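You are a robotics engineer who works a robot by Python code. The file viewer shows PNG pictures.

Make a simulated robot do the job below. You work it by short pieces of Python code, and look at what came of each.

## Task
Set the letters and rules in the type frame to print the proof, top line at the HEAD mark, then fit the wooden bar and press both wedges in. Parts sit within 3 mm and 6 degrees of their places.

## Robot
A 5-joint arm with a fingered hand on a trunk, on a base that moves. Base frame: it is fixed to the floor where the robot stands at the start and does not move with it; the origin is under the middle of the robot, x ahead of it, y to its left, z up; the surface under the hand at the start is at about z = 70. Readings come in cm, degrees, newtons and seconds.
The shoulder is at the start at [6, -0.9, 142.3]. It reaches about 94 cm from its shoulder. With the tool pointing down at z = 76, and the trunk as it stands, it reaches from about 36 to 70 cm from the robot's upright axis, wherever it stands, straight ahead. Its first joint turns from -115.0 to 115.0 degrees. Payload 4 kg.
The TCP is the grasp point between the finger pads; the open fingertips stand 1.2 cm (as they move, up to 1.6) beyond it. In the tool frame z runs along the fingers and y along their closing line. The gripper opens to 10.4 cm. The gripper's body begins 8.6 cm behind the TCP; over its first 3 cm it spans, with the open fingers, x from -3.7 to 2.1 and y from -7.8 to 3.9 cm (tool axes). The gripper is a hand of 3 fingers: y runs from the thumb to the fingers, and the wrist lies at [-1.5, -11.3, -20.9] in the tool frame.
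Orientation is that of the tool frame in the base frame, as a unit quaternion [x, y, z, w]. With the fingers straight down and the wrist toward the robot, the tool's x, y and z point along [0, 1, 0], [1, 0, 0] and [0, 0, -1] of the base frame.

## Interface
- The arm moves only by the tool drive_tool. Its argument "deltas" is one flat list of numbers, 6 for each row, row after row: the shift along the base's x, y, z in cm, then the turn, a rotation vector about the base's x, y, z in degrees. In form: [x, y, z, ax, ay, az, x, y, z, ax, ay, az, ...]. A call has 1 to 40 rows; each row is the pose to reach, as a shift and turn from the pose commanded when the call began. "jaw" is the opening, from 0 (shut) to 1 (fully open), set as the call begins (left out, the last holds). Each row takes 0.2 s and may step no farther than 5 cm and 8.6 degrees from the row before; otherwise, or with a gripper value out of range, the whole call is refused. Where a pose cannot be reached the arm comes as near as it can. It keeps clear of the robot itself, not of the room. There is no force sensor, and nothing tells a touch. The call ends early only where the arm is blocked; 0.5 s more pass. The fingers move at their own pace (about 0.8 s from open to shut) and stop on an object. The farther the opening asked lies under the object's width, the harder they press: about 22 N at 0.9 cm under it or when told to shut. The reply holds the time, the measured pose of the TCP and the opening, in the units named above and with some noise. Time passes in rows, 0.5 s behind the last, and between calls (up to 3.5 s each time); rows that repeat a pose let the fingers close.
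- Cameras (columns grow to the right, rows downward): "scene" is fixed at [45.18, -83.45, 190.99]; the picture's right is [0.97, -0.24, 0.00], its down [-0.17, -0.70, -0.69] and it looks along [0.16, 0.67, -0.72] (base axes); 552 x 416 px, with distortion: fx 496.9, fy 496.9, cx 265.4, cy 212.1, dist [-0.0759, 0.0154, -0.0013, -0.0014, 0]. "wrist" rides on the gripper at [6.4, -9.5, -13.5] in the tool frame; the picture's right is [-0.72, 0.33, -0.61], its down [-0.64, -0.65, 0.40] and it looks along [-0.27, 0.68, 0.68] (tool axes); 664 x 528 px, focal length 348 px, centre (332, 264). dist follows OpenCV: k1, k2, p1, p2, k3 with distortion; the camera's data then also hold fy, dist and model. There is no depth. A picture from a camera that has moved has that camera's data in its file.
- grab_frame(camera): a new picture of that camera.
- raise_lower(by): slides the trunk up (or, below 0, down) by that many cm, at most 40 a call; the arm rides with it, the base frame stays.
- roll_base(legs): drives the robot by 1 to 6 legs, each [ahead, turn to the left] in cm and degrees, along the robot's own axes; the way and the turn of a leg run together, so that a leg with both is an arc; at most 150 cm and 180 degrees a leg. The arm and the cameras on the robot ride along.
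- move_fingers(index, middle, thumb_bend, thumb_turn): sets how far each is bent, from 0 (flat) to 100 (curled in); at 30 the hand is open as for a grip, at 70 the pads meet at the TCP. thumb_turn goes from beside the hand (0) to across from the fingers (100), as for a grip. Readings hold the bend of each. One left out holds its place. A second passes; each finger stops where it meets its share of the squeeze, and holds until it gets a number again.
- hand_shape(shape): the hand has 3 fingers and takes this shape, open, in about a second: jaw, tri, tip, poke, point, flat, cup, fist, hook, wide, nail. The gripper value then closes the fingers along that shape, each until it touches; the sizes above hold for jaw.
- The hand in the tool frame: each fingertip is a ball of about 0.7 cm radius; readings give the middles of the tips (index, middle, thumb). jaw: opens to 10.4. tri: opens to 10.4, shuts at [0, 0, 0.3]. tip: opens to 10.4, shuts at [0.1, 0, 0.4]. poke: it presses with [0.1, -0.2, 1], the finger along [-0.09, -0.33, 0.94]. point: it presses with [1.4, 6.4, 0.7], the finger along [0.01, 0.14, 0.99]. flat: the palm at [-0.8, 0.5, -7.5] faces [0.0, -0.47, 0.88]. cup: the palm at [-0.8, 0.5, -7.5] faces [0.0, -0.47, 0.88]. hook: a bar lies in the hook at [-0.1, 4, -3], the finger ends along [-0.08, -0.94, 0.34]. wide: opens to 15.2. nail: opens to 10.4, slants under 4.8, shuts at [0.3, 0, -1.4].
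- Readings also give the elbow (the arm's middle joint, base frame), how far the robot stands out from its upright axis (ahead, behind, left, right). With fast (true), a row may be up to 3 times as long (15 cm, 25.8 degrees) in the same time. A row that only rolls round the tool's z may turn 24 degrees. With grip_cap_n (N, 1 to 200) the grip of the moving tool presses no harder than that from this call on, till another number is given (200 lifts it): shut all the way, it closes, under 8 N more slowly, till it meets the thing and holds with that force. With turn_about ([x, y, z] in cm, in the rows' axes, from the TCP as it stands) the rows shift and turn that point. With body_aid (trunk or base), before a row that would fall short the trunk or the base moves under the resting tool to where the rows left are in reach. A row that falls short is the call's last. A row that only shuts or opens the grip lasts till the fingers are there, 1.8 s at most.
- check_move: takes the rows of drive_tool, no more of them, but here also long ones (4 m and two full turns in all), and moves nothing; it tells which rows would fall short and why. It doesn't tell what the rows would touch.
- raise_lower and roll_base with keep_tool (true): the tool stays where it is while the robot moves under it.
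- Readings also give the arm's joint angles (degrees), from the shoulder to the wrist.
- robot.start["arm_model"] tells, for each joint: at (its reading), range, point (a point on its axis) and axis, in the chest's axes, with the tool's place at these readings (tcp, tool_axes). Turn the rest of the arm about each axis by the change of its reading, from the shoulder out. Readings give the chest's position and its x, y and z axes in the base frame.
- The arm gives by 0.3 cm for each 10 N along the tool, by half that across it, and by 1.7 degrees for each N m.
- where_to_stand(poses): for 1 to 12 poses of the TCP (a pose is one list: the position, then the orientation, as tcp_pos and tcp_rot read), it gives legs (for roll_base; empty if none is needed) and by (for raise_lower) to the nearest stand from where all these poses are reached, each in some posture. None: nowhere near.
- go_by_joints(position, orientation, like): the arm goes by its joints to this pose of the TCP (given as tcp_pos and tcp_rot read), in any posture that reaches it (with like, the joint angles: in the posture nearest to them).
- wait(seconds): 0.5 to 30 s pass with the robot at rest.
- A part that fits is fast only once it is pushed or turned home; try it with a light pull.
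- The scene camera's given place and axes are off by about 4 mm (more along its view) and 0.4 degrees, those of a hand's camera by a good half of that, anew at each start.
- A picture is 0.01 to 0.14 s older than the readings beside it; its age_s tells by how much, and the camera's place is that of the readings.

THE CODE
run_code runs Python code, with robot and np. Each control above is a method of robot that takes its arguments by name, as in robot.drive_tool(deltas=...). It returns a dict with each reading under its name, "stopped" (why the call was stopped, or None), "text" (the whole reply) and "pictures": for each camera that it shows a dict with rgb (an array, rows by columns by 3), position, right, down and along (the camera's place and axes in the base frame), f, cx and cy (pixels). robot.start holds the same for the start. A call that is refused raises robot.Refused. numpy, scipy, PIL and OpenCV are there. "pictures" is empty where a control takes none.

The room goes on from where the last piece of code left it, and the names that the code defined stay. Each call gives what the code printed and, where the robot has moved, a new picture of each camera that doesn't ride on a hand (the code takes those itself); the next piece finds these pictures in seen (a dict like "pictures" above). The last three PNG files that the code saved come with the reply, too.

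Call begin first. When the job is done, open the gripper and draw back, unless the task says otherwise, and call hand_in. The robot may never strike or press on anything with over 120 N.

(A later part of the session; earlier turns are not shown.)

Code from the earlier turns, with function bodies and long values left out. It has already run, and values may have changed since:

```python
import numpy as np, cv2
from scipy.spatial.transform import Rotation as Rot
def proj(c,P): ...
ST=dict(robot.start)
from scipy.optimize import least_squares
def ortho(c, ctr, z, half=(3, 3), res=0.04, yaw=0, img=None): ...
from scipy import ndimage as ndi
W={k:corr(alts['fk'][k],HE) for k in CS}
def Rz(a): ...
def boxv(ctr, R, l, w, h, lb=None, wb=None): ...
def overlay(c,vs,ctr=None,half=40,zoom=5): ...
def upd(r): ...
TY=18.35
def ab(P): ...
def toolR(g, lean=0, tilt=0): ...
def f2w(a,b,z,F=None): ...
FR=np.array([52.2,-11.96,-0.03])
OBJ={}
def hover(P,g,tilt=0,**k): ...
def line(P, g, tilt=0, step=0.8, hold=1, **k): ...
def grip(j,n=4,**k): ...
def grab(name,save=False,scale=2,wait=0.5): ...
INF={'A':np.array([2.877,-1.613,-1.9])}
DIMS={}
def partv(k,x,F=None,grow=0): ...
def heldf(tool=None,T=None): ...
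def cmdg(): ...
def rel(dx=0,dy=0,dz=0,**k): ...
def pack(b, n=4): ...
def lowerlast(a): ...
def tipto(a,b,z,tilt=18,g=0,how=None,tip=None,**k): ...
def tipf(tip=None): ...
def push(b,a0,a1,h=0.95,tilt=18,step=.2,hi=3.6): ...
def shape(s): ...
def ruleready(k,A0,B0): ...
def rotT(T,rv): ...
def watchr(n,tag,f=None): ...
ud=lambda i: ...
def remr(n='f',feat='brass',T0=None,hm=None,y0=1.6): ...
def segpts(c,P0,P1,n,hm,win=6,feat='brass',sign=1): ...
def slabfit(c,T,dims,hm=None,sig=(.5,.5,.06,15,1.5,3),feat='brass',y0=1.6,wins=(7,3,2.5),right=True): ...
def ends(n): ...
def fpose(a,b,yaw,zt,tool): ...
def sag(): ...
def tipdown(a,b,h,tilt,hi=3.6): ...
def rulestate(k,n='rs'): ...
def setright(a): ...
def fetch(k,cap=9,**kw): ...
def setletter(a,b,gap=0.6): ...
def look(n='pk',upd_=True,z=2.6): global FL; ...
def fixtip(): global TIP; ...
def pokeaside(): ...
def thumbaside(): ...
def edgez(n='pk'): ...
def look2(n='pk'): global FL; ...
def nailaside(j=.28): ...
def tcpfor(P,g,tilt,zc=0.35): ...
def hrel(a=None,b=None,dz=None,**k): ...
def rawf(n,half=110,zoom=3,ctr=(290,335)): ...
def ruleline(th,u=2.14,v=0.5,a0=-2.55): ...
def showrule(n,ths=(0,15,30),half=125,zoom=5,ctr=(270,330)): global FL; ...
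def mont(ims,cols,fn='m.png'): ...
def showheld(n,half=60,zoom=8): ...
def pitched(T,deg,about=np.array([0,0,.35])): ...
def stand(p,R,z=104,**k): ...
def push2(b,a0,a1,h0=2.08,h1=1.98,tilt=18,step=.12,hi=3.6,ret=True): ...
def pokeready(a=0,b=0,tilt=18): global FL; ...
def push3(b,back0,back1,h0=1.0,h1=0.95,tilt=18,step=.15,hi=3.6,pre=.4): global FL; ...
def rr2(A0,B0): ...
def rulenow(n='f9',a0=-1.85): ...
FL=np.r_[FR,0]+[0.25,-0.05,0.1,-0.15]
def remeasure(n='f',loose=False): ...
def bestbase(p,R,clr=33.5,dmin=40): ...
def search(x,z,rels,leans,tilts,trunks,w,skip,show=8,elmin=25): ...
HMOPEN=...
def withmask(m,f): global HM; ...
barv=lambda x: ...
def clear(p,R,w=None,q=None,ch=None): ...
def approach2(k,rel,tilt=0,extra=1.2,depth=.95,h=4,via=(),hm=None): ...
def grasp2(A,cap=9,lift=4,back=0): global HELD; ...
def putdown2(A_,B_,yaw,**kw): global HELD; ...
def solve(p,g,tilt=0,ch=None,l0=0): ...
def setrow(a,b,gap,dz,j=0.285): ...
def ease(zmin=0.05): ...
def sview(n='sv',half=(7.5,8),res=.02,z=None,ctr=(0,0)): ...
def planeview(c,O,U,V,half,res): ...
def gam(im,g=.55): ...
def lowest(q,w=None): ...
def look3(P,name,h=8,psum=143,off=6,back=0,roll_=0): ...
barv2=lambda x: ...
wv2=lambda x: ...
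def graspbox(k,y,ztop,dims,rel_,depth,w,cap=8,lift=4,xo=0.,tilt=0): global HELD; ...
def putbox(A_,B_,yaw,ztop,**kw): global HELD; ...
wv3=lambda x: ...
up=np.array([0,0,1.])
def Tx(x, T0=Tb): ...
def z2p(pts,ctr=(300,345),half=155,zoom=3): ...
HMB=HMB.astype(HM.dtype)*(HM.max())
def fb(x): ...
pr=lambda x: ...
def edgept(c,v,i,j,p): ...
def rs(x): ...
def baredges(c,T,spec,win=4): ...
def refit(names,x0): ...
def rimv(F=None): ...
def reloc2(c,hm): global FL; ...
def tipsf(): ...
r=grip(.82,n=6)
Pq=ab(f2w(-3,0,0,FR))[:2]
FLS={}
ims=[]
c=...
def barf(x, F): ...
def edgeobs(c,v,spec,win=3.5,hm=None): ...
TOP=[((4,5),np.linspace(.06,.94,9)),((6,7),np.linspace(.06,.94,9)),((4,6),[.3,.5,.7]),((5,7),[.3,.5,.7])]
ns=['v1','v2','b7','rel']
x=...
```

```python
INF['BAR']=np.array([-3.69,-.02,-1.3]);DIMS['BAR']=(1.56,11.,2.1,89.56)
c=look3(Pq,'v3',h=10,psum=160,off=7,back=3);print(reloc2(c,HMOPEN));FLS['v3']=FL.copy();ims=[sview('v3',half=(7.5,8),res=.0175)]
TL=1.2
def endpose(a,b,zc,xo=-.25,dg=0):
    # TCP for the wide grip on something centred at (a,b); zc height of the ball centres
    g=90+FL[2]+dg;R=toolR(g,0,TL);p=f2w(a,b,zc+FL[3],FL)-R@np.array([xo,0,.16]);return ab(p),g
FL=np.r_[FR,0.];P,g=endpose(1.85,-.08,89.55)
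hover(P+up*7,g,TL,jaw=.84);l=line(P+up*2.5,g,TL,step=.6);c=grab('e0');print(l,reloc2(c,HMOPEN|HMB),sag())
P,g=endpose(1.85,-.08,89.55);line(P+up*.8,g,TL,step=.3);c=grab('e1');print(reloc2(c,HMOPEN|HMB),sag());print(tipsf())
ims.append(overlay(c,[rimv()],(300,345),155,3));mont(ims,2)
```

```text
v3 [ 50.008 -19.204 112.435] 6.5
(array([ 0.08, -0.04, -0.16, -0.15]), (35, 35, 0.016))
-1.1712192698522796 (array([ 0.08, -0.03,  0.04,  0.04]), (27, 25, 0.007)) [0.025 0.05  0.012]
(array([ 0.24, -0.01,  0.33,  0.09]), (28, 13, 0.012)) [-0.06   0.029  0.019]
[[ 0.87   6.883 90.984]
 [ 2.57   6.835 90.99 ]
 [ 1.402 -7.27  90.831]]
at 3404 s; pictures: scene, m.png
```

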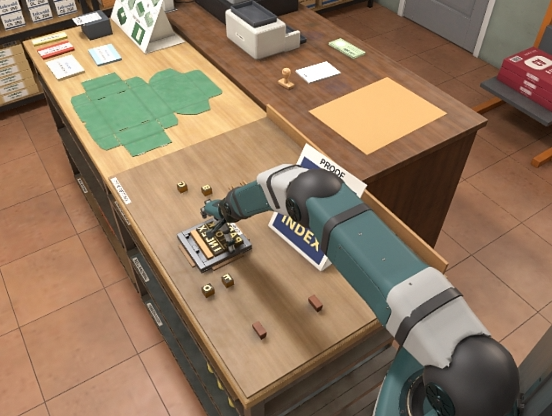

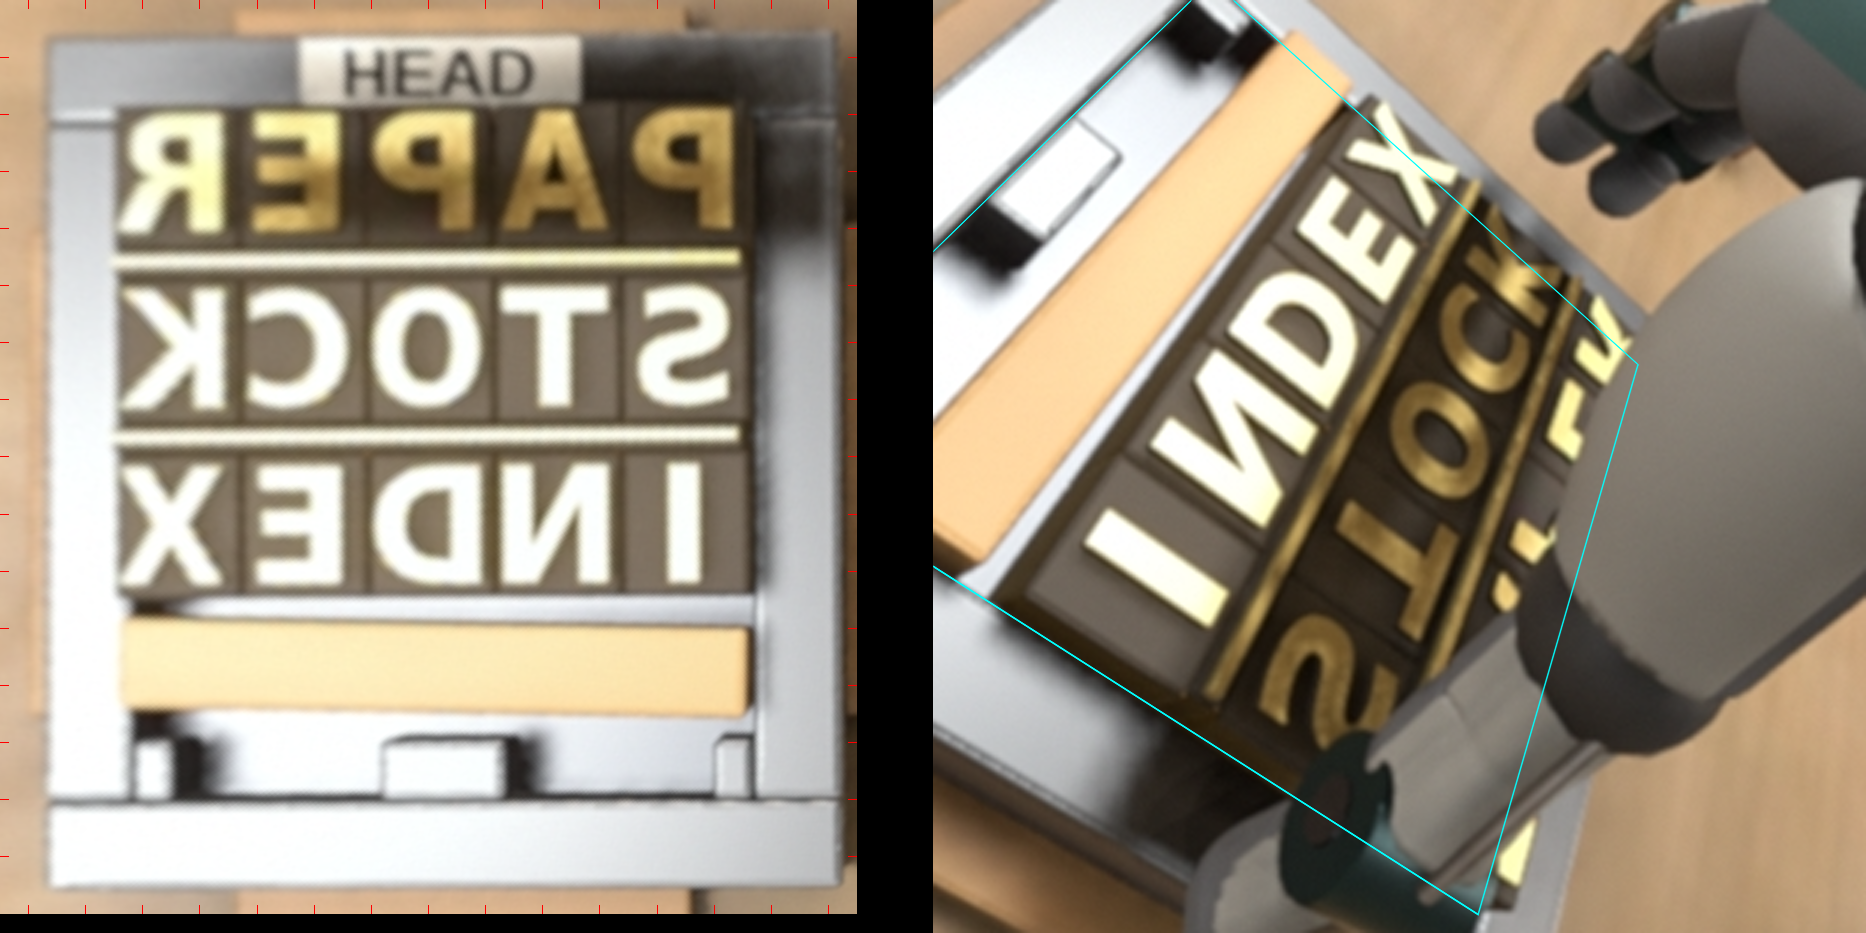

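```python
def patch(n,F,a0,a1,b0,b1,z=89.75,res=.01):
    return ortho(W[n],f2w((a0+a1)/2,(b0+b1)/2,0,F),z+F[3],((b1-b0)/2,(a1-a0)/2),res,TY+F[2])
def shiftof(n0,n1,a0,a1,b0,b1,z=89.75,m=.5,res=.01):
    # shift (da,db) of the pattern from view n0 to view n1
    def ed(p):
        g=cv2.GaussianBlur(np.log(p[...,0].astype(np.float32)+10),(0,0),3);e=np.hypot(cv2.Sobel(g,-1,1,0),cv2.Sobel(g,-1,0,1));return np.sqrt(e)
    t=ed(patch(n0,FLS[n0],a0,a1,b0,b1,z,res));s=ed(patch(n1,FLS[n1],a0-m,a1+m,b0-m,b1+m,z,res))
    r=cv2.matchTemplate(s,t,cv2.TM_CCOEFF_NORMED);j,i=np.unravel_index(r.argmax(),r.shape);k=(r.shape[0]-1)/2
    return np.round([-(j-k)*res,-(i-k)*res,r.max()],2)
def lg(n,hm=None):
    c=grab(n);o=reloc2(c,HMOPEN|HMB if hm is None else hm);FLS[n]=FL.copy();print(n,o,sag());return c
FLS['e1']=FL.copy()
for nm,bx in (('I',(-2.3,0,-5.5,-3.4)),('D',(-2.3,0,-1.1,1.)),('X',(-2.3,0,3.3,5.4)),('O',(.7,3,-1.1,1.))):print(nm,shiftof('v3','e1',*bx),shiftof('v3','v1',*bx),shiftof('v3','v2',*bx))
P,g=endpose(1.85,-.08,89.58);line(P,g,TL,step=.15);c=lg('e2');print(tipsf())
ims=[overlay(c,[rimv()],(300,345),155,3)];mont(ims,1)
```

```text
I [-0.06  0.03  0.86] [ 0.05 -0.02  0.91] [0.04 0.01 0.93]
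D [-0.05  0.01  0.93] [ 0.06 -0.01  0.91] [ 0.04 -0.    0.91]
X [-0.05 -0.02  0.88] [ 0.06 -0.    0.94] [ 0.03 -0.    0.92]
O [-0.07 -0.    0.88] [ 0.04 -0.02  0.88] [ 0.01 -0.    0.93]
e2 (array([ 0.14, -0.04,  0.33, -0.01]), (28, 15, 0.012)) [0.071 0.005 0.058]
[[ 1.084  6.94  90.36 ]
 [ 2.784  6.901 90.376]
 [ 1.688 -7.209 90.21 ]]
at 3406 s; pictures: scene, m.png
```

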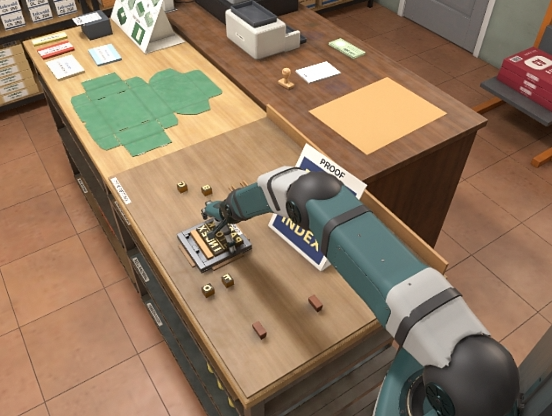

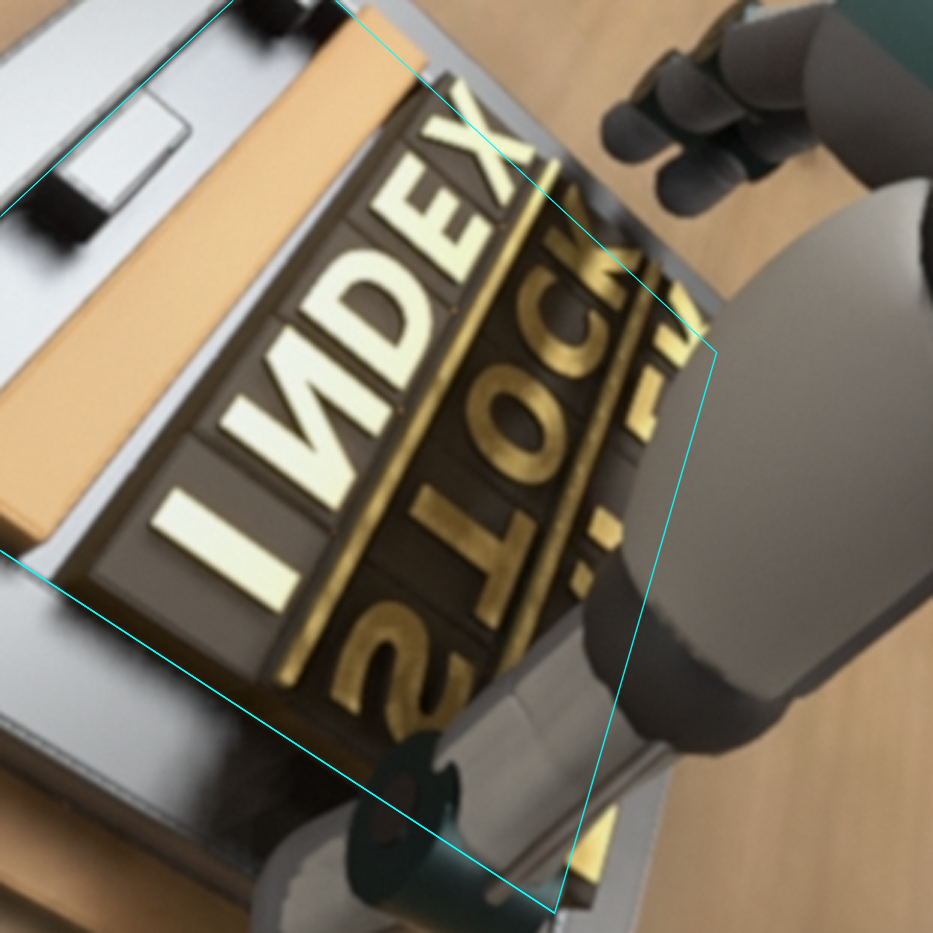

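```python
rel(dx=-.04,dz=-.12,step=.06);c=lg('e3');print(tipsf())
r=grip(.68,n=8,grip_cap_n=6);c=lg('e4');print(ST['fingertips'],ST['grip_width']);print(tipsf())
BX=dict(I=(-2.3,0,-5.5,-3.4),D=(-2.3,0,-1.1,1.),X=(-2.3,0,3.3,5.4),T=(.7,3,-3.3,-1.2),O=(.7,3,-1.1,1.),C=(.7,3,1.1,3.2))
def shifts(n0,n1,keys='IDXTOC'):print({k:shiftof(n0,n1,*BX[k]).tolist() for k in keys})
shifts('e2','e3');shifts('e3','e4')
mont([overlay(c,[rimv()],(300,345),155,3)],1)
```

```text
e3 (array([ 0.04, -0.14,  0.37,  0.1 ]), (28, 13, 0.01)) [0.123 0.181 0.04 ]
[[ 1.141  7.039 90.125]
 [ 2.841  7.    90.14 ]
 [ 1.743 -7.11  89.975]]
e4 (array([ 0.01, -0.14,  0.25, -0.09]), (24, 14, 0.011)) [0.123 0.173 0.074]
[[0.57, 5.95, 0.21], [-1.05, 6.03, 0.45], [0.0, -6.19, 0.11]] 10.64
[[ 1.208  5.997 89.697]
 [ 2.834  6.085 89.503]
 [ 1.805 -6.141 89.558]]
{'I': [-0.0, -0.0, 0.98], 'D': [-0.0, -0.0, 0.97], 'X': [-0.0, -0.0, 0.96], 'T': [-0.0, -0.0, 0.97], 'O': [-0.0, -0.0, 0.95], 'C': [-0.0, -0.0, 0.95]}
{'I': [0.04, 0.02, 0.98], 'D': [0.03, 0.03, 0.97], 'X': [0.02, 0.04, 0.97], 'T': [0.05, 0.1, 0.87], 'O': [0.05, 0.1, 0.96], 'C': [0.04, 0.09, 0.96]}
at 3411 s; pictures: scene, m.png
```

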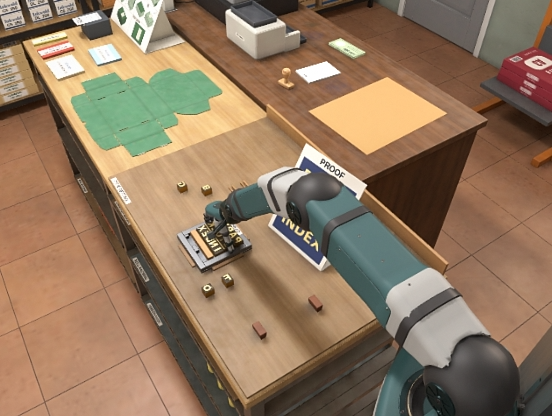

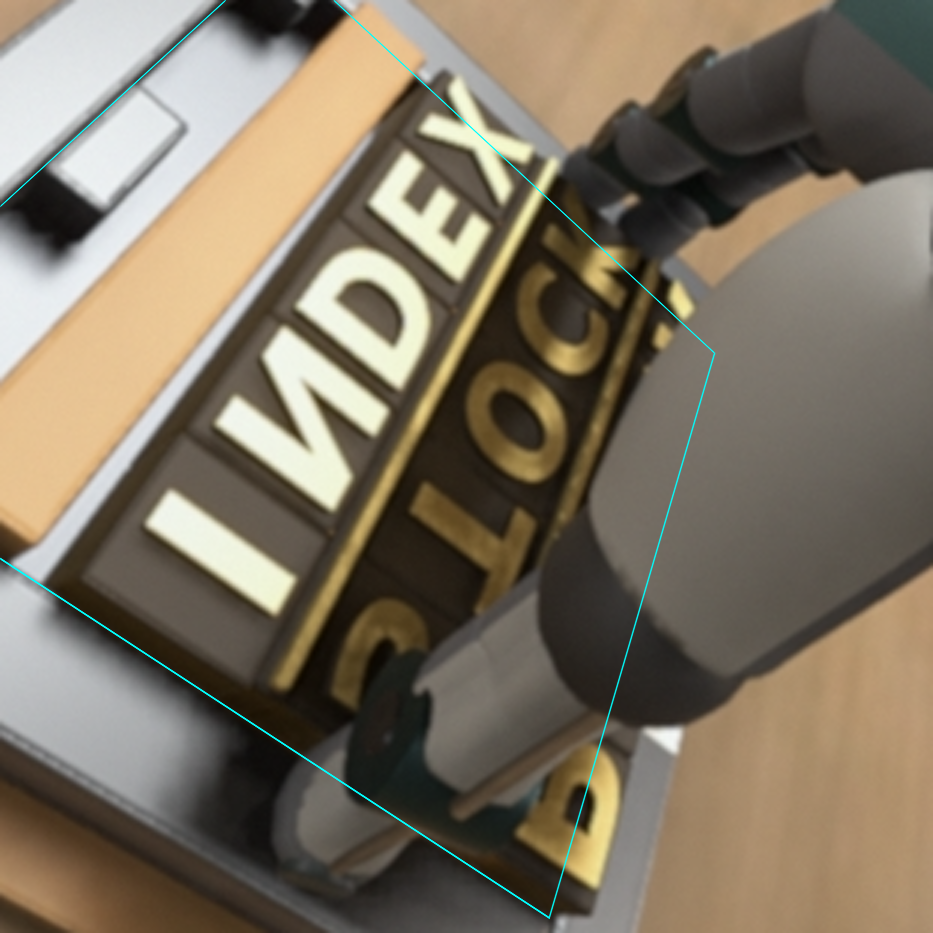

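```python
BX.update(P=(3.9,6.0,-5.5,-3.9),B=(-4.9,-2.75,4.2,5.9),L=(-6.4,-4.8,-1.6,1.6))
def rel_shifts(n0,n1,keys,ref):
    s={k:shiftof(n0,n1,*BX[k]) for k in set(keys+ref)};r=np.mean([s[k][:2] for k in ref],0)
    print(n1,'ref',{k:s[k].tolist() for k in ref},'rel',{k:np.round(s[k][:2]-r,2).tolist() for k in keys});return np.mean([s[k][:2] for k in keys],0)-r
rel_shifts('e3','e4','IDXOC','B');rel_shifts('e3','e4','P','L')
tot=0
for i in range(6):
    rel(dx=-.08,step=.04);c=lg('e5');d=rel_shifts('e4','e5','IDX','BP');rel_shifts('e4','e5','OC','L');print(ST['fingertips'])
    if d[0]<-.10:break
mont([overlay(c,[rimv()],(300,345),155,3)],1)
```

```text
e4 ref {'B': [0.01, 0.03, 0.98]} rel {'I': [0.03, -0.01], 'D': [0.02, 0.0], 'X': [0.01, 0.01], 'O': [0.04, 0.07], 'C': [0.03, 0.06]}
e4 ref {'L': [0.01, 0.03, 0.98]} rel {'P': [-0.47, 0.0]}
e5 (array([ 0.02, -0.15,  0.18, -0.17]), (25, 14, 0.01)) [0.068 0.121 0.036]
e5 ref {'B': [-0.0, 0.02, 0.98], 'P': [0.08, 0.03, 0.74]} rel {'I': [-0.01, -0.01], 'D': [-0.02, 0.0], 'X': [-0.04, 0.0]}
e5 ref {'L': [-0.0, 0.02, 0.98]} rel {'O': [0.04, 0.04], 'C': [0.03, 0.04]}
[[0.67, 5.89, 0.27], [-1.14, 5.9, 0.41], [0.0, -6.17, 0.04]]
e5 (array([ 0.09, -0.14,  0.22, -0.19]), (25, 14, 0.011)) [0.014 0.085 0.076]
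e5 ref {'B': [-0.02, 0.02, 0.96], 'P': [0.04, 0.03, 0.82]} rel {'I': [-0.14, -0.02], 'D': [-0.15, -0.01], 'X': [-0.15, -0.02]}
e5 ref {'L': [-0.02, 0.02, 0.97]} rel {'O': [-0.1, -0.05], 'C': [-0.11, -0.05]}
[[0.63, 5.8, 0.28], [-1.1, 5.78, 0.35], [-0.03, -6.27, 0.0]]
at 3415 s; pictures: scene, m.png
```

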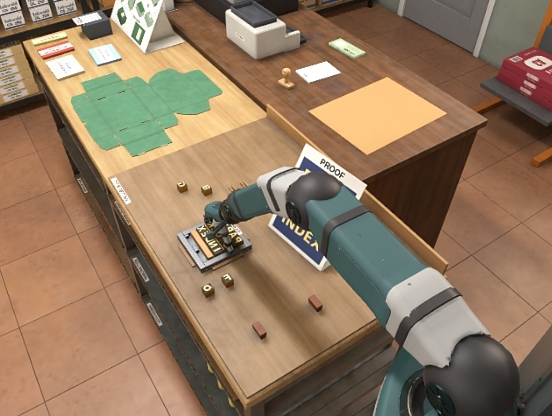

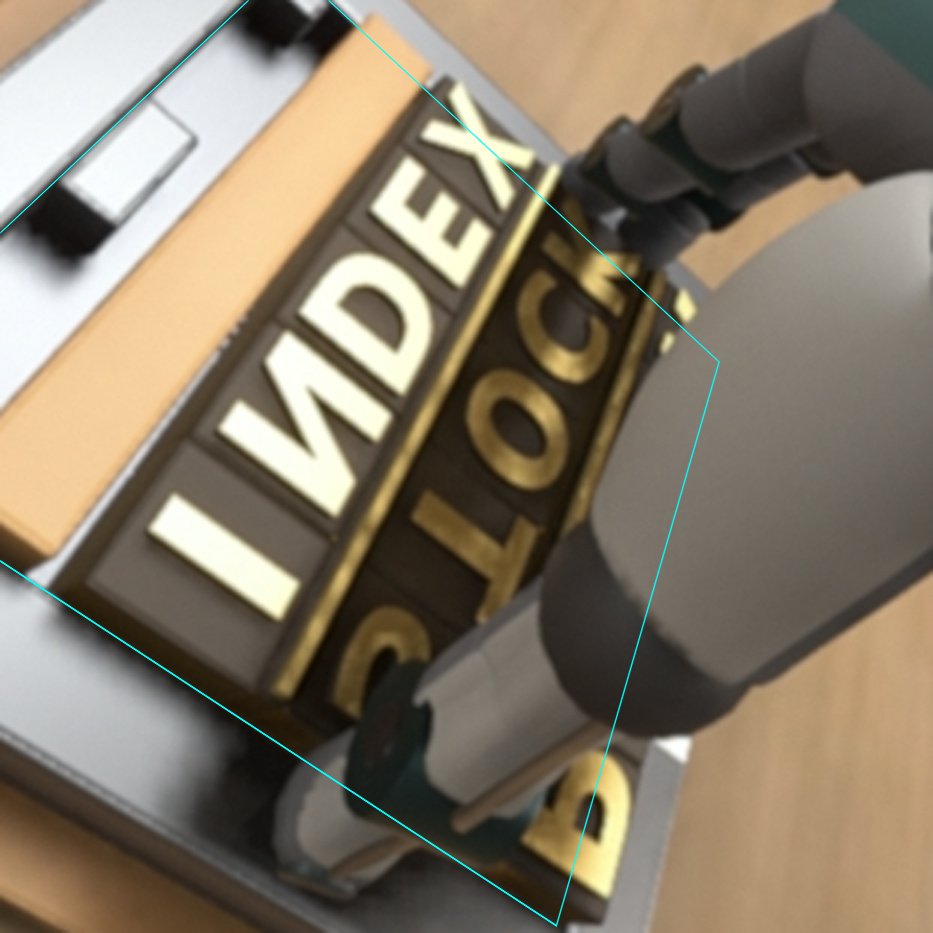

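```python
rel(dy=.08,step=.04);c=lg('e6');rel_shifts('e3','e6','IDXOC','BL');print(ST['fingertips'])
grip(.84,n=6);c=lg('e7');rel_shifts('e3','e7','IDXTOC','BL')
rel(dz=2,step=.5);rel(dz=5,step=1.5);grip(1,n=3)
c=look3(Pq,'v4',h=10,psum=160,off=7,back=3);print(reloc2(c,HMOPEN));FLS['v4']=FL.copy()
BS=[4.35,2.15,-.07,-2.28,-4.5]
for r_,(nm,ac) in enumerate((('REPAP',4.87),('KCOTS',1.84),('XEDNI',-1.19))):
    for i,ch in enumerate(nm):BX[f'{ch}{r_+1}{i}']=(ac-1.15,ac+1.15,BS[i]-1.02,BS[i]+1.02)
def report(n0,n1):
    S_=np.array([[shiftof(n0,n1,*BX[f'{ch}{r_+1}{i}'])[:2] for i,ch in enumerate(nm)] for r_,nm in enumerate(('REPAP','KCOTS','XEDNI'))])
    print('da\n',S_[...,0],'\ndb\n',S_[...,1]);print('rules',[shiftof(n0,n1,a-.22,a+.22,b0,b1).tolist() for a in(3.45,.38) for b0,b1 in((4,5.9),(-5.9,-4))]);print('lug',shiftof(n0,n1,*BX['L'],z=88.75),'bar',shiftof(n0,n1,*BX['B'],z=89.56),shiftof(n0,n1,-4.9,-2.85,-5.9,-4.2,z=89.56))
report('v3','v4')
mont([sview('v4',half=(7.5,8),res=.0175)],1)
```

```text
e6 (array([ 0.15, -0.02,  0.37, -0.03]), (28, 14, 0.014)) [ 0.013 -0.032  0.055]
e6 ref {'B': [-0.06, -0.05, 0.92], 'L': [-0.03, -0.02, 0.97]} rel {'I': [-0.18, 0.04], 'D': [-0.18, 0.02], 'X': [-0.18, -0.02], 'O': [-0.18, 0.04], 'C': [-0.18, 0.01]}
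[[0.58, 5.88, 0.3], [-1.13, 5.85, 0.37], [-0.05, -6.11, -0.02]]
e7 (array([ 0.25, -0.  ,  0.4 ,  0.02]), (29, 14, 0.019)) [-0.113 -0.017  0.048]
e7 ref {'B': [-0.04, -0.0, 0.93], 'L': [-0.04, -0.0, 0.97]} rel {'I': [-0.18, -0.0], 'D': [-0.17, -0.0], 'X': [-0.17, -0.01], 'T': [-0.17, -0.0], 'O': [-0.17, -0.0], 'C': [-0.17, -0.01]}
v4 [ 50.006 -19.204 112.435] 6.5
(array([ 0.09, -0.03,  0.11, -0.12]), (36, 35, 0.018))
da
 [[ 0.01 -0.   -0.01 -0.01 -0.02]
 [-0.2  -0.2  -0.2  -0.21 -0.22]
 [-0.2  -0.21 -0.21 -0.22 -0.23]] 
db
 [[-0.01 -0.01 -0.01 -0.02 -0.01]
 [-0.03 -0.02 -0.01 -0.01 -0.  ]
 [-0.01 -0.   -0.01 -0.01 -0.  ]]
rules [[-0.0, -0.02, 0.91], [-0.01, -0.01, 0.8], [-0.21, -0.03, 0.92], [-0.22, -0.02, 0.87]]
lug [-0.   -0.    0.99] bar [ 0.01 -0.    0.98] [-0.01 -0.    0.99]
at 3425 s; pictures: scene, m.png
```

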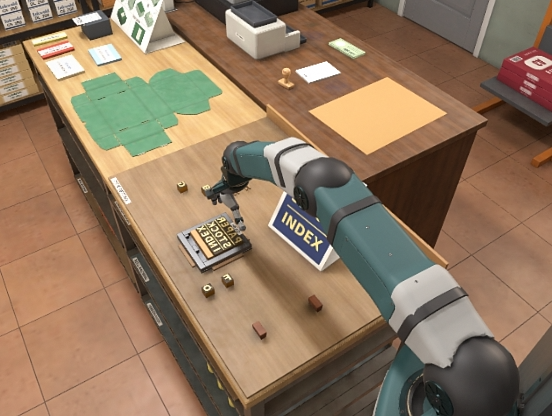

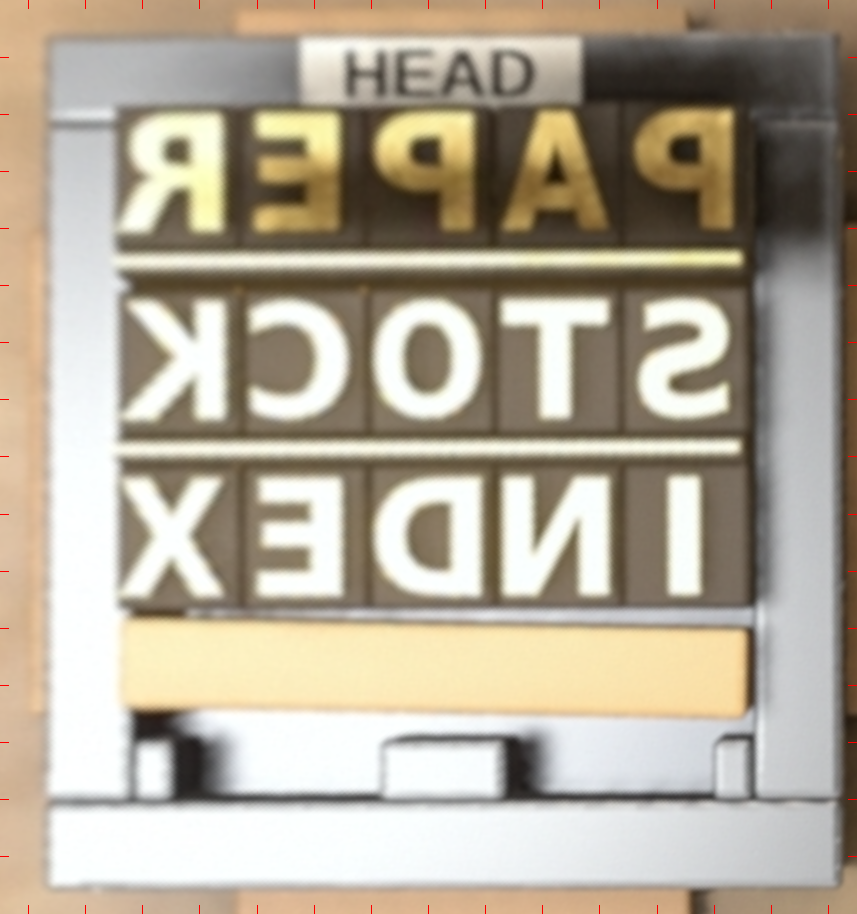

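```python
def rowdown(ac,bc,n='f',zc=89.56,xo=-.25):
    global FL
    FL=np.r_[FR,0.];P,g=endpose(ac,bc,zc,xo)
    hover(P+up*7,g,TL,jaw=.84);l=line(P+up*2.5,g,TL,step=.6);c=lg(n+'0')
    P,g=endpose(ac,bc,zc,xo);line(P+up*.8,g,TL,step=.3);c=lg(n+'1')
    P,g=endpose(ac,bc,zc,xo);line(P,g,TL,step=.15);c=lg(n+'2');print(l);print(tipsf());return c
c=rowdown(4.87,-.05)
mont([overlay(c,[rimv()],(300,345),155,3)],1)
```

```text
f0 (array([ 0.1 , -0.08,  0.17, -0.14]), (24, 16, 0.01)) [0.004 0.083 0.151]
f1 (array([ 0.14, -0.04,  0.37, -0.07]), (22, 14, 0.011)) [0.021 0.071 0.107]
f2 (array([ 0.09, -0.  ,  0.24, -0.  ]), (22, 15, 0.011)) [ 0.011 -0.018 -0.009]
-2.9231129350035334
[[ 4.051  6.92  90.199]
 [ 5.742  7.005 90.228]
 [ 4.739 -7.146 89.932]]
at 3433 s; pictures: scene, m.png
```

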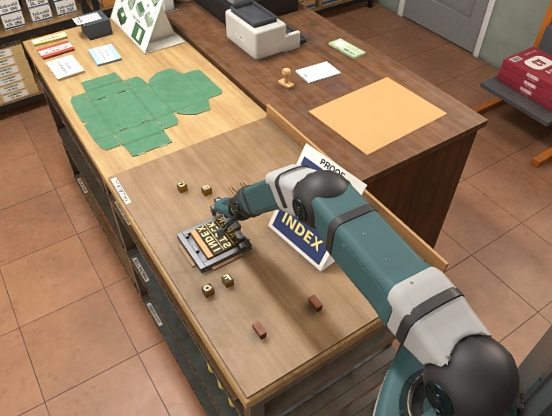

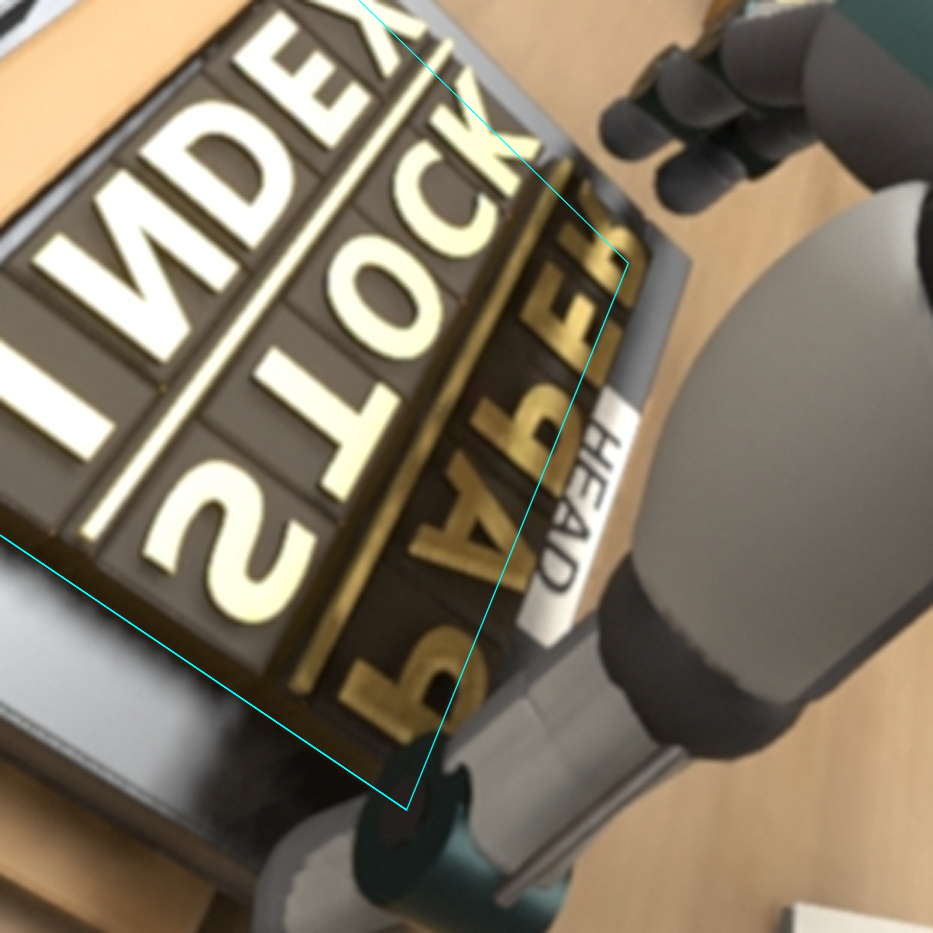

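```python
def rsh(n0,n1,keys,ref):
    s={k:shiftof(n0,n1,*BX[k]) for k in set(keys+ref)};r=np.median([s[k][:2] for k in ref],0)
    d=np.array([s[k][:2]-r for k in keys]);print(n1,'rel',np.round(d,2).tolist(),'q',[s[k][2] for k in keys]);return np.median(d,0)
K1=['E11','P12','A13'];K2=['C21','O22','T23'];K3=['E31','D32','N33']
rel(dz=.04,step=.05);grip(.68,n=8,grip_cap_n=6);c=lg('f3');print(ST['fingertips']);d=rsh('f2','f3',K1[1:],K2)
for i in range(6):
    if d[0]<-.055:break
    rel(dx=-.05,step=.025);c=lg('f4');d=rsh('f2','f4',K1[1:],K2);print(ST['fingertips'])
mont([overlay(c,[rimv()],(300,345),155,3)],1)
```

```text
f3 (array([ 0.1 ,  0.01,  0.29, -0.14]), (22, 15, 0.012)) [0.015 0.042 0.084]
[[0.65, 5.89, 0.21], [-1.08, 6.07, 0.31], [0.04, -6.11, 0.11]]
f3 rel [[0.01, -0.05], [0.02, 0.0]] q [np.float64(0.95), np.float64(0.92)]
f4 (array([ 0.08,  0.02, -0.06, -0.05]), (22, 15, 0.009)) [ 0.094 -0.004  0.057]
f4 rel [[-0.02, -0.07], [-0.01, -0.0]] q [np.float64(0.95), np.float64(0.9)]
[[0.65, 5.89, 0.21], [-1.08, 6.07, 0.31], [0.04, -6.11, 0.11]]
f4 (array([ 0.05, -0.05, -0.05, -0.06]), (22, 14, 0.01)) [0.153 0.122 0.138]
f4 rel [[-0.02, -0.07], [-0.01, 0.0]] q [np.float64(0.94), np.float64(0.86)]
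[[0.64, 6.02, 0.16], [-1.11, 6.05, 0.37], [-0.02, -6.19, 0.1]]
f4 (array([ 0.05, -0.  , -0.09, -0.09]), (21, 14, 0.009)) [0.072 0.074 0.098]
f4 rel [[-0.03, -0.05], [-0.01, 0.02]] q [np.float64(0.94), np.float64(0.9)]
[[0.63, 5.95, 0.34], [-1.11, 5.91, 0.27], [0.04, -6.09, 0.02]]
f4 (array([ 0.01, -0.03,  0.  , -0.2 ]), (21, 14, 0.01)) [0.118 0.104 0.154]
f4 rel [[-0.05, -0.04], [-0.04, 0.02]] q [np.float64(0.94), np.float64(0.91)]
[[0.63, 5.95, 0.34], [-1.16, 5.82, 0.39], [0.04, -6.09, 0.02]]
f4 (array([-0.01, -0.06,  0.09, -0.19]), (21, 14, 0.012)) [0.165 0.066 0.048]
f4 rel [[-0.06, -0.04], [-0.05, 0.02]] q [np.float64(0.94), np.float64(0.91)]
[[0.63, 5.74, 0.26], [-1.1, 5.88, 0.38], [0.04, -6.09, 0.02]]
at 3445 s; pictures: scene, m.png
```

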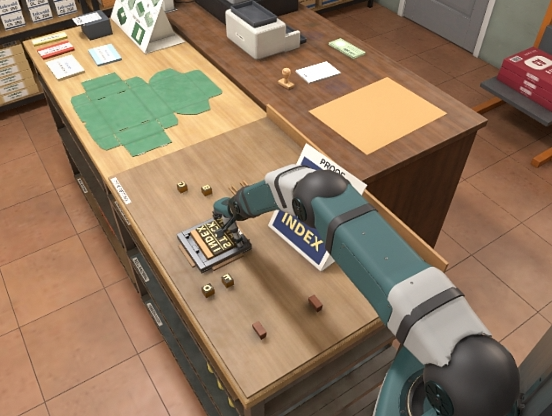

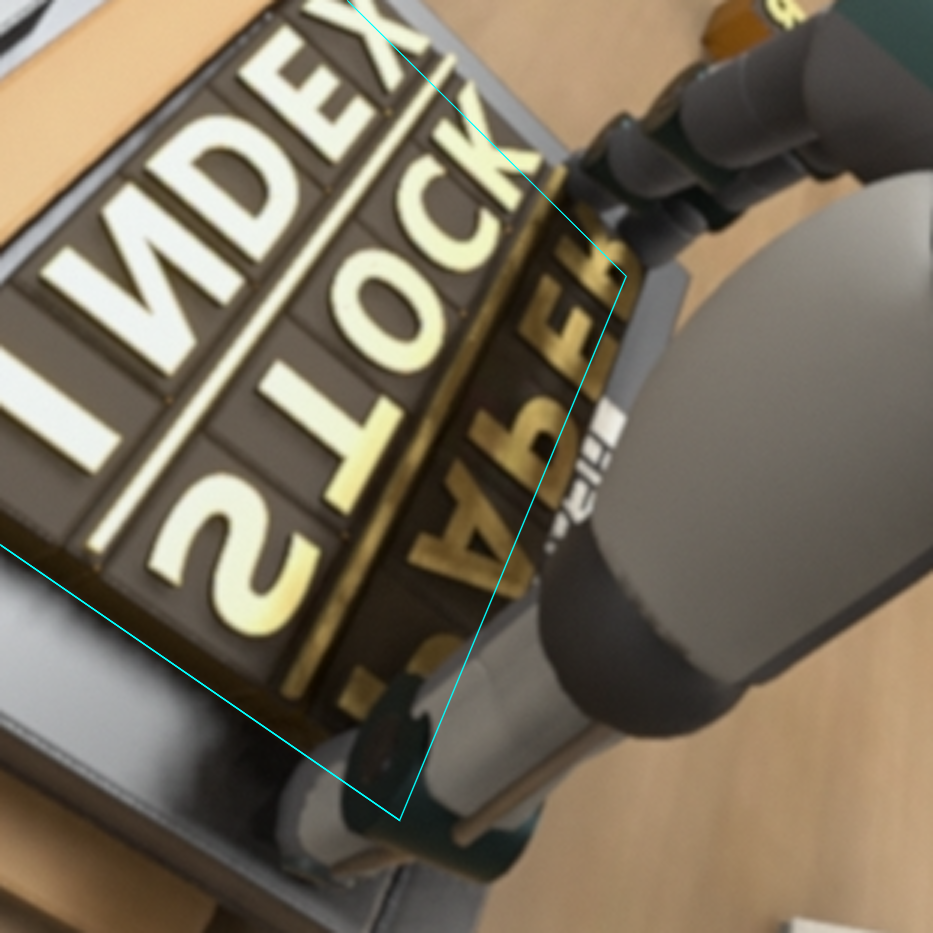

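```python
for i in range(5):
    rel(dy=.06,step=.03);c=lg('f4');d=rsh('f2','f4',K1[1:],K2);print(ST['fingertips'])
    if d[1]>.03:break
grip(.84,n=6);c=lg('f5');rsh('f2','f5',K1,K2)
def topview(n):
    rel(dz=2,step=.5);rel(dz=5,step=1.5);grip(1,n=3)
    c=look3(Pq,n,h=10,psum=160,off=7,back=3);print(reloc2(c,HMOPEN));FLS[n]=FL.copy();report('v3',n)
    mont([sview(n,half=(7.5,8),res=.0175)],1)
topview('v5')
```

```text
f4 (array([-0.01, -0.02,  0.2 , -0.18]), (21, 14, 0.011)) [0.165 0.09  0.142]
f4 rel [[-0.05, -0.04], [-0.04, 0.01]] q [np.float64(0.94), np.float64(0.91)]
[[0.63, 5.74, 0.26], [-1.1, 5.88, 0.38], [0.04, -6.09, 0.02]]
f4 (array([ 0.02,  0.  ,  0.24, -0.2 ]), (21, 14, 0.008)) [0.036 0.008 0.003]
f4 rel [[-0.05, -0.03], [-0.04, 0.03]] q [np.float64(0.94), np.float64(0.91)]
[[0.63, 5.74, 0.26], [-1.11, 5.82, 0.42], [0.04, -6.09, 0.02]]
f4 (array([ 0.03,  0.01,  0.01, -0.18]), (22, 14, 0.01)) [0.069 0.068 0.165]
f4 rel [[-0.1, 0.0], [-0.07, 0.07]] q [np.float64(0.92), np.float64(0.9)]
[[0.63, 5.86, 0.36], [-1.12, 5.85, 0.51], [-0.04, -6.24, 0.0]]
f5 (array([ 0.15,  0.01,  0.01, -0.03]), (22, 14, 0.011)) [0.068 0.044 0.138]
f5 rel [[-0.14, -0.04], [-0.11, -0.03], [-0.1, 0.03]] q [np.float64(0.88), np.float64(0.9), np.float64(0.93)]
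v5 [ 50.009 -19.203 112.435] 6.5
(array([ 0.09, -0.03,  0.21, -0.14]), (35, 35, 0.015))
da
 [[-0.15 -0.14 -0.12 -0.11 -0.1 ]
 [-0.2  -0.2  -0.21 -0.22 -0.23]
 [-0.21 -0.21 -0.22 -0.23 -0.23]] 
db
 [[-0.05 -0.05 -0.05  0.01  0.02]
 [-0.04 -0.03 -0.02 -0.02 -0.01]
 [-0.02 -0.02 -0.02 -0.01 -0.01]]
rules [[-0.17, -0.06, 0.9], [-0.11, -0.03, 0.8], [-0.21, -0.06, 0.92], [-0.23, -0.03, 0.86]]
lug [-0.   -0.    0.98] bar [ 0.01 -0.01  0.97] [-0.01 -0.    0.98]
at 3457 s; pictures: scene, m.png
```

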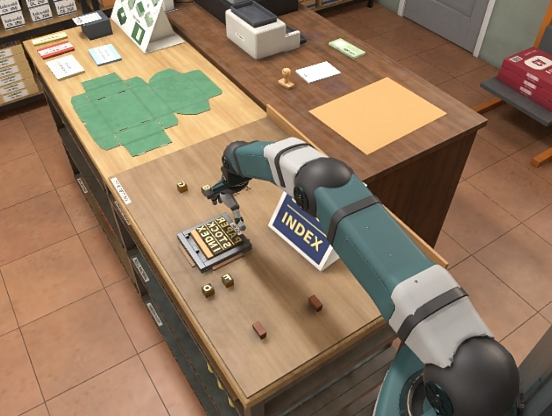

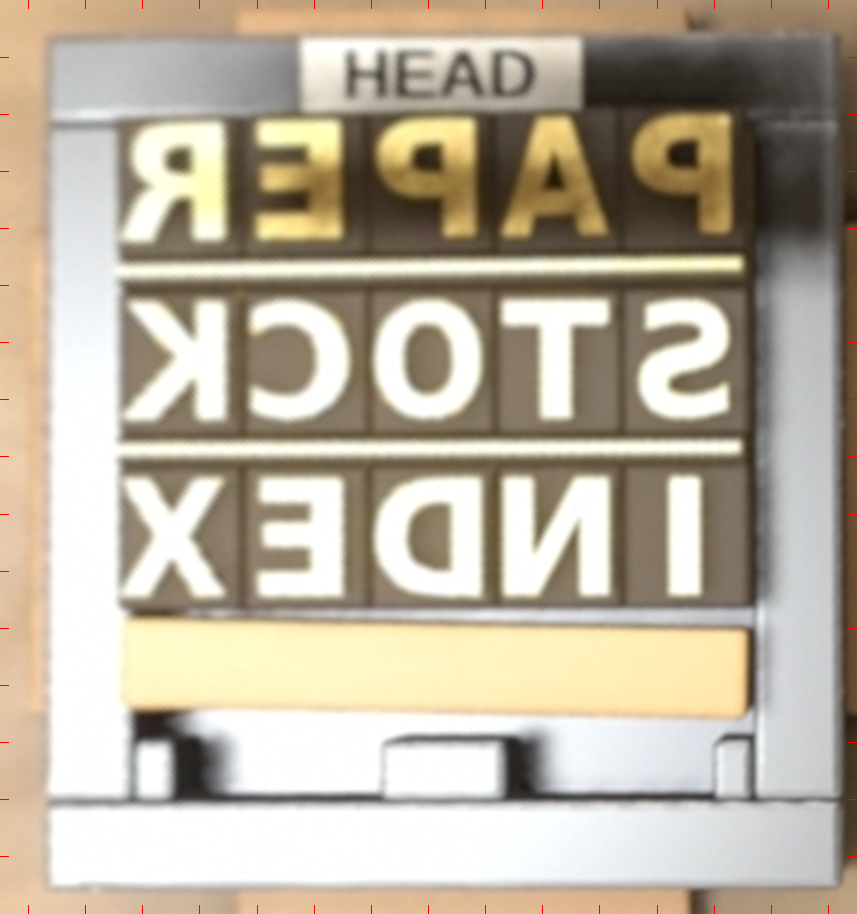

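```python
c=rowdown(4.75,-.08,xo=0.,zc=89.55);print(ST['bend'],ST['fingertips'])
def thumbto(t):
    r=upd(robot.move_fingers(thumb_bend=float(t)));return r
for t in (23,24,25):
    r=thumbto(t);c=grab('f4',wait=0);reloc2(c,HMOPEN|HMB);FLS['f4']=FL.copy();print(t,r['bend'],r['fingertips'][2],tipsf()[2]);d=rsh('f2','f4',K1,K2)
    if d[1]>.02:break
mont([overlay(c,[rimv()],(300,345),155,3)],1)
```

```text
f0 (array([ 0.1 ,  0.01,  0.06, -0.01]), (25, 29, 0.012)) [0.012 0.013 0.063]
f1 (array([0.15, 0.03, 0.1 , 0.01]), (22, 15, 0.009)) [ 0.043 -0.004  0.046]
f2 (array([ 0.11, -0.06,  0.09, -0.02]), (22, 13, 0.01)) [0.003 0.108 0.085]
-3.001429915324978
[[ 4.109  7.075 90.214]
 [ 5.835  7.145 90.331]
 [ 4.707 -7.076 90.141]]
[23.0, 23.0, 0.0, 100.0] [[0.65, 7.07, -0.36], [-1.08, 7.14, -0.38], [0.06, -7.08, -0.55]]
23 [23.0, 23.0, 18.0, 100.0] [-1.27, -6.21, -0.15] [ 6.043 -6.227 89.836]
f4 rel [[0.01, -0.01], [0.0, -0.01], [0.0, -0.0]] q [np.float64(0.95), np.float64(0.97), np.float64(0.97)]
24 [23.0, 23.0, 21.0, 100.0] [-1.64, -6.32, -0.16] [ 6.429 -6.299 89.866]
f4 rel [[-0.01, -0.0], [0.0, -0.0], [0.0, -0.0]] q [np.float64(0.96), np.float64(0.97), np.float64(0.97)]
25 [23.0, 23.0, 22.0, 100.0] [-1.44, -6.06, -0.13] [ 6.237 -6.074 89.842]
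f4 rel [[0.0, -0.0], [0.0, -0.0], [0.0, -0.0]] q [np.float64(0.95), np.float64(0.97), np.float64(0.96)]
at 3469 s; pictures: scene, m.png
```

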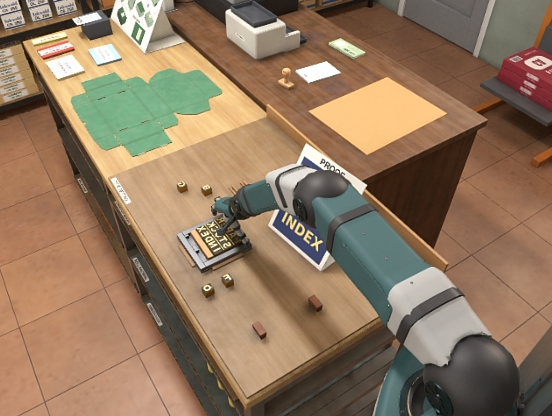

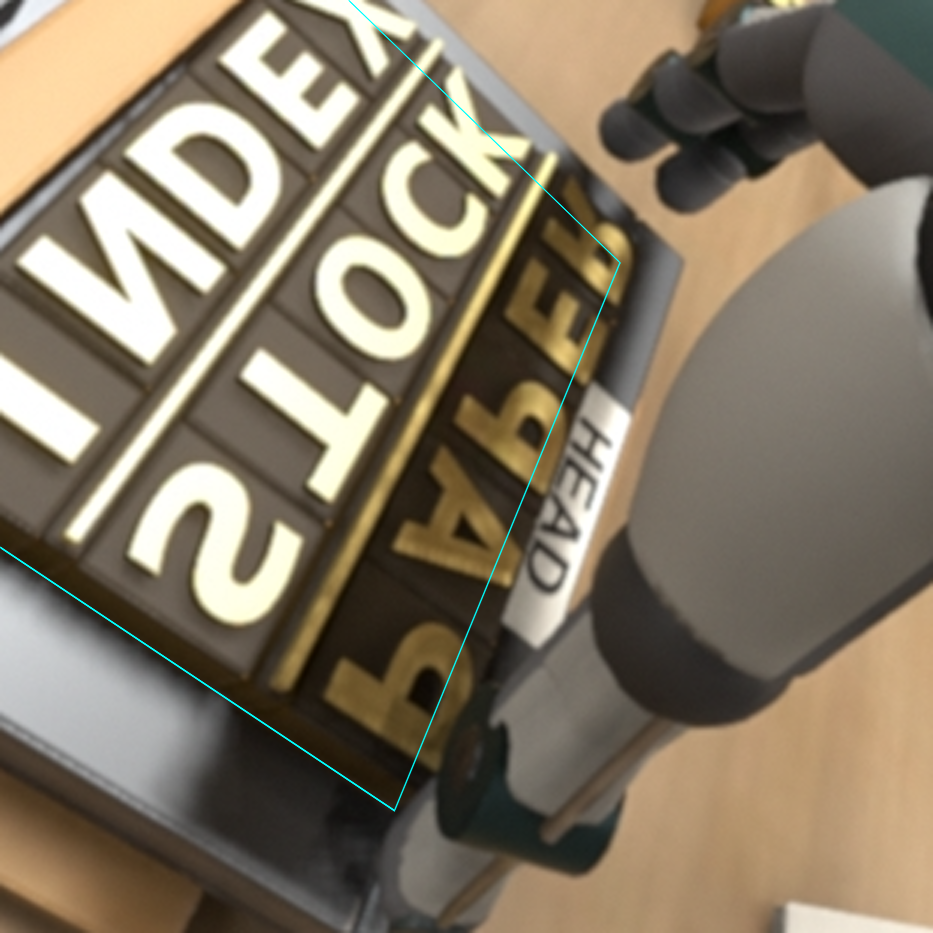

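```python
thumbto(20);rel(dz=1.5,step=.4);rel(dz=2.5,step=1.)
r=upd(robot.hand_shape(shape='wide'));r=upd(robot.wait(seconds=1));print(r['fingertips']);r=grip(.76,n=6);print(r['fingertips'],r['bend'])
def thumbdown(ac,n='f',b=-6.6,z=89.56):
    def pose():
        g=90+FL[2];R=toolR(g,0,TL);return ab(f2w(ac,b,z+FL[3],FL)-R@np.array([0,-6.55,-.15])),g
    P,g=pose();line(P+up*3,g,TL,step=.8);c=lg(n+'0')
    P,g=pose();line(P+up*.9,g,TL,step=.4);c=lg(n+'1')
    P,g=pose();line(P,g,TL,step=.15);c=lg(n+'2');print(tipsf());return c
mont([overlay(grab('t'),[rimv()],(300,345),155,3)],1)
```

```text
[[0.56, 8.2, -1.41], [-1.07, 8.28, -1.34], [0.07, -8.43, -1.54]]
[[0.6, 6.33, -0.02], [-1.01, 6.49, 0.08], [0.03, -6.41, -0.19]] [28.0, 27.0, 15.0, 97.0]
at 3477 s; pictures: scene, m.png
```

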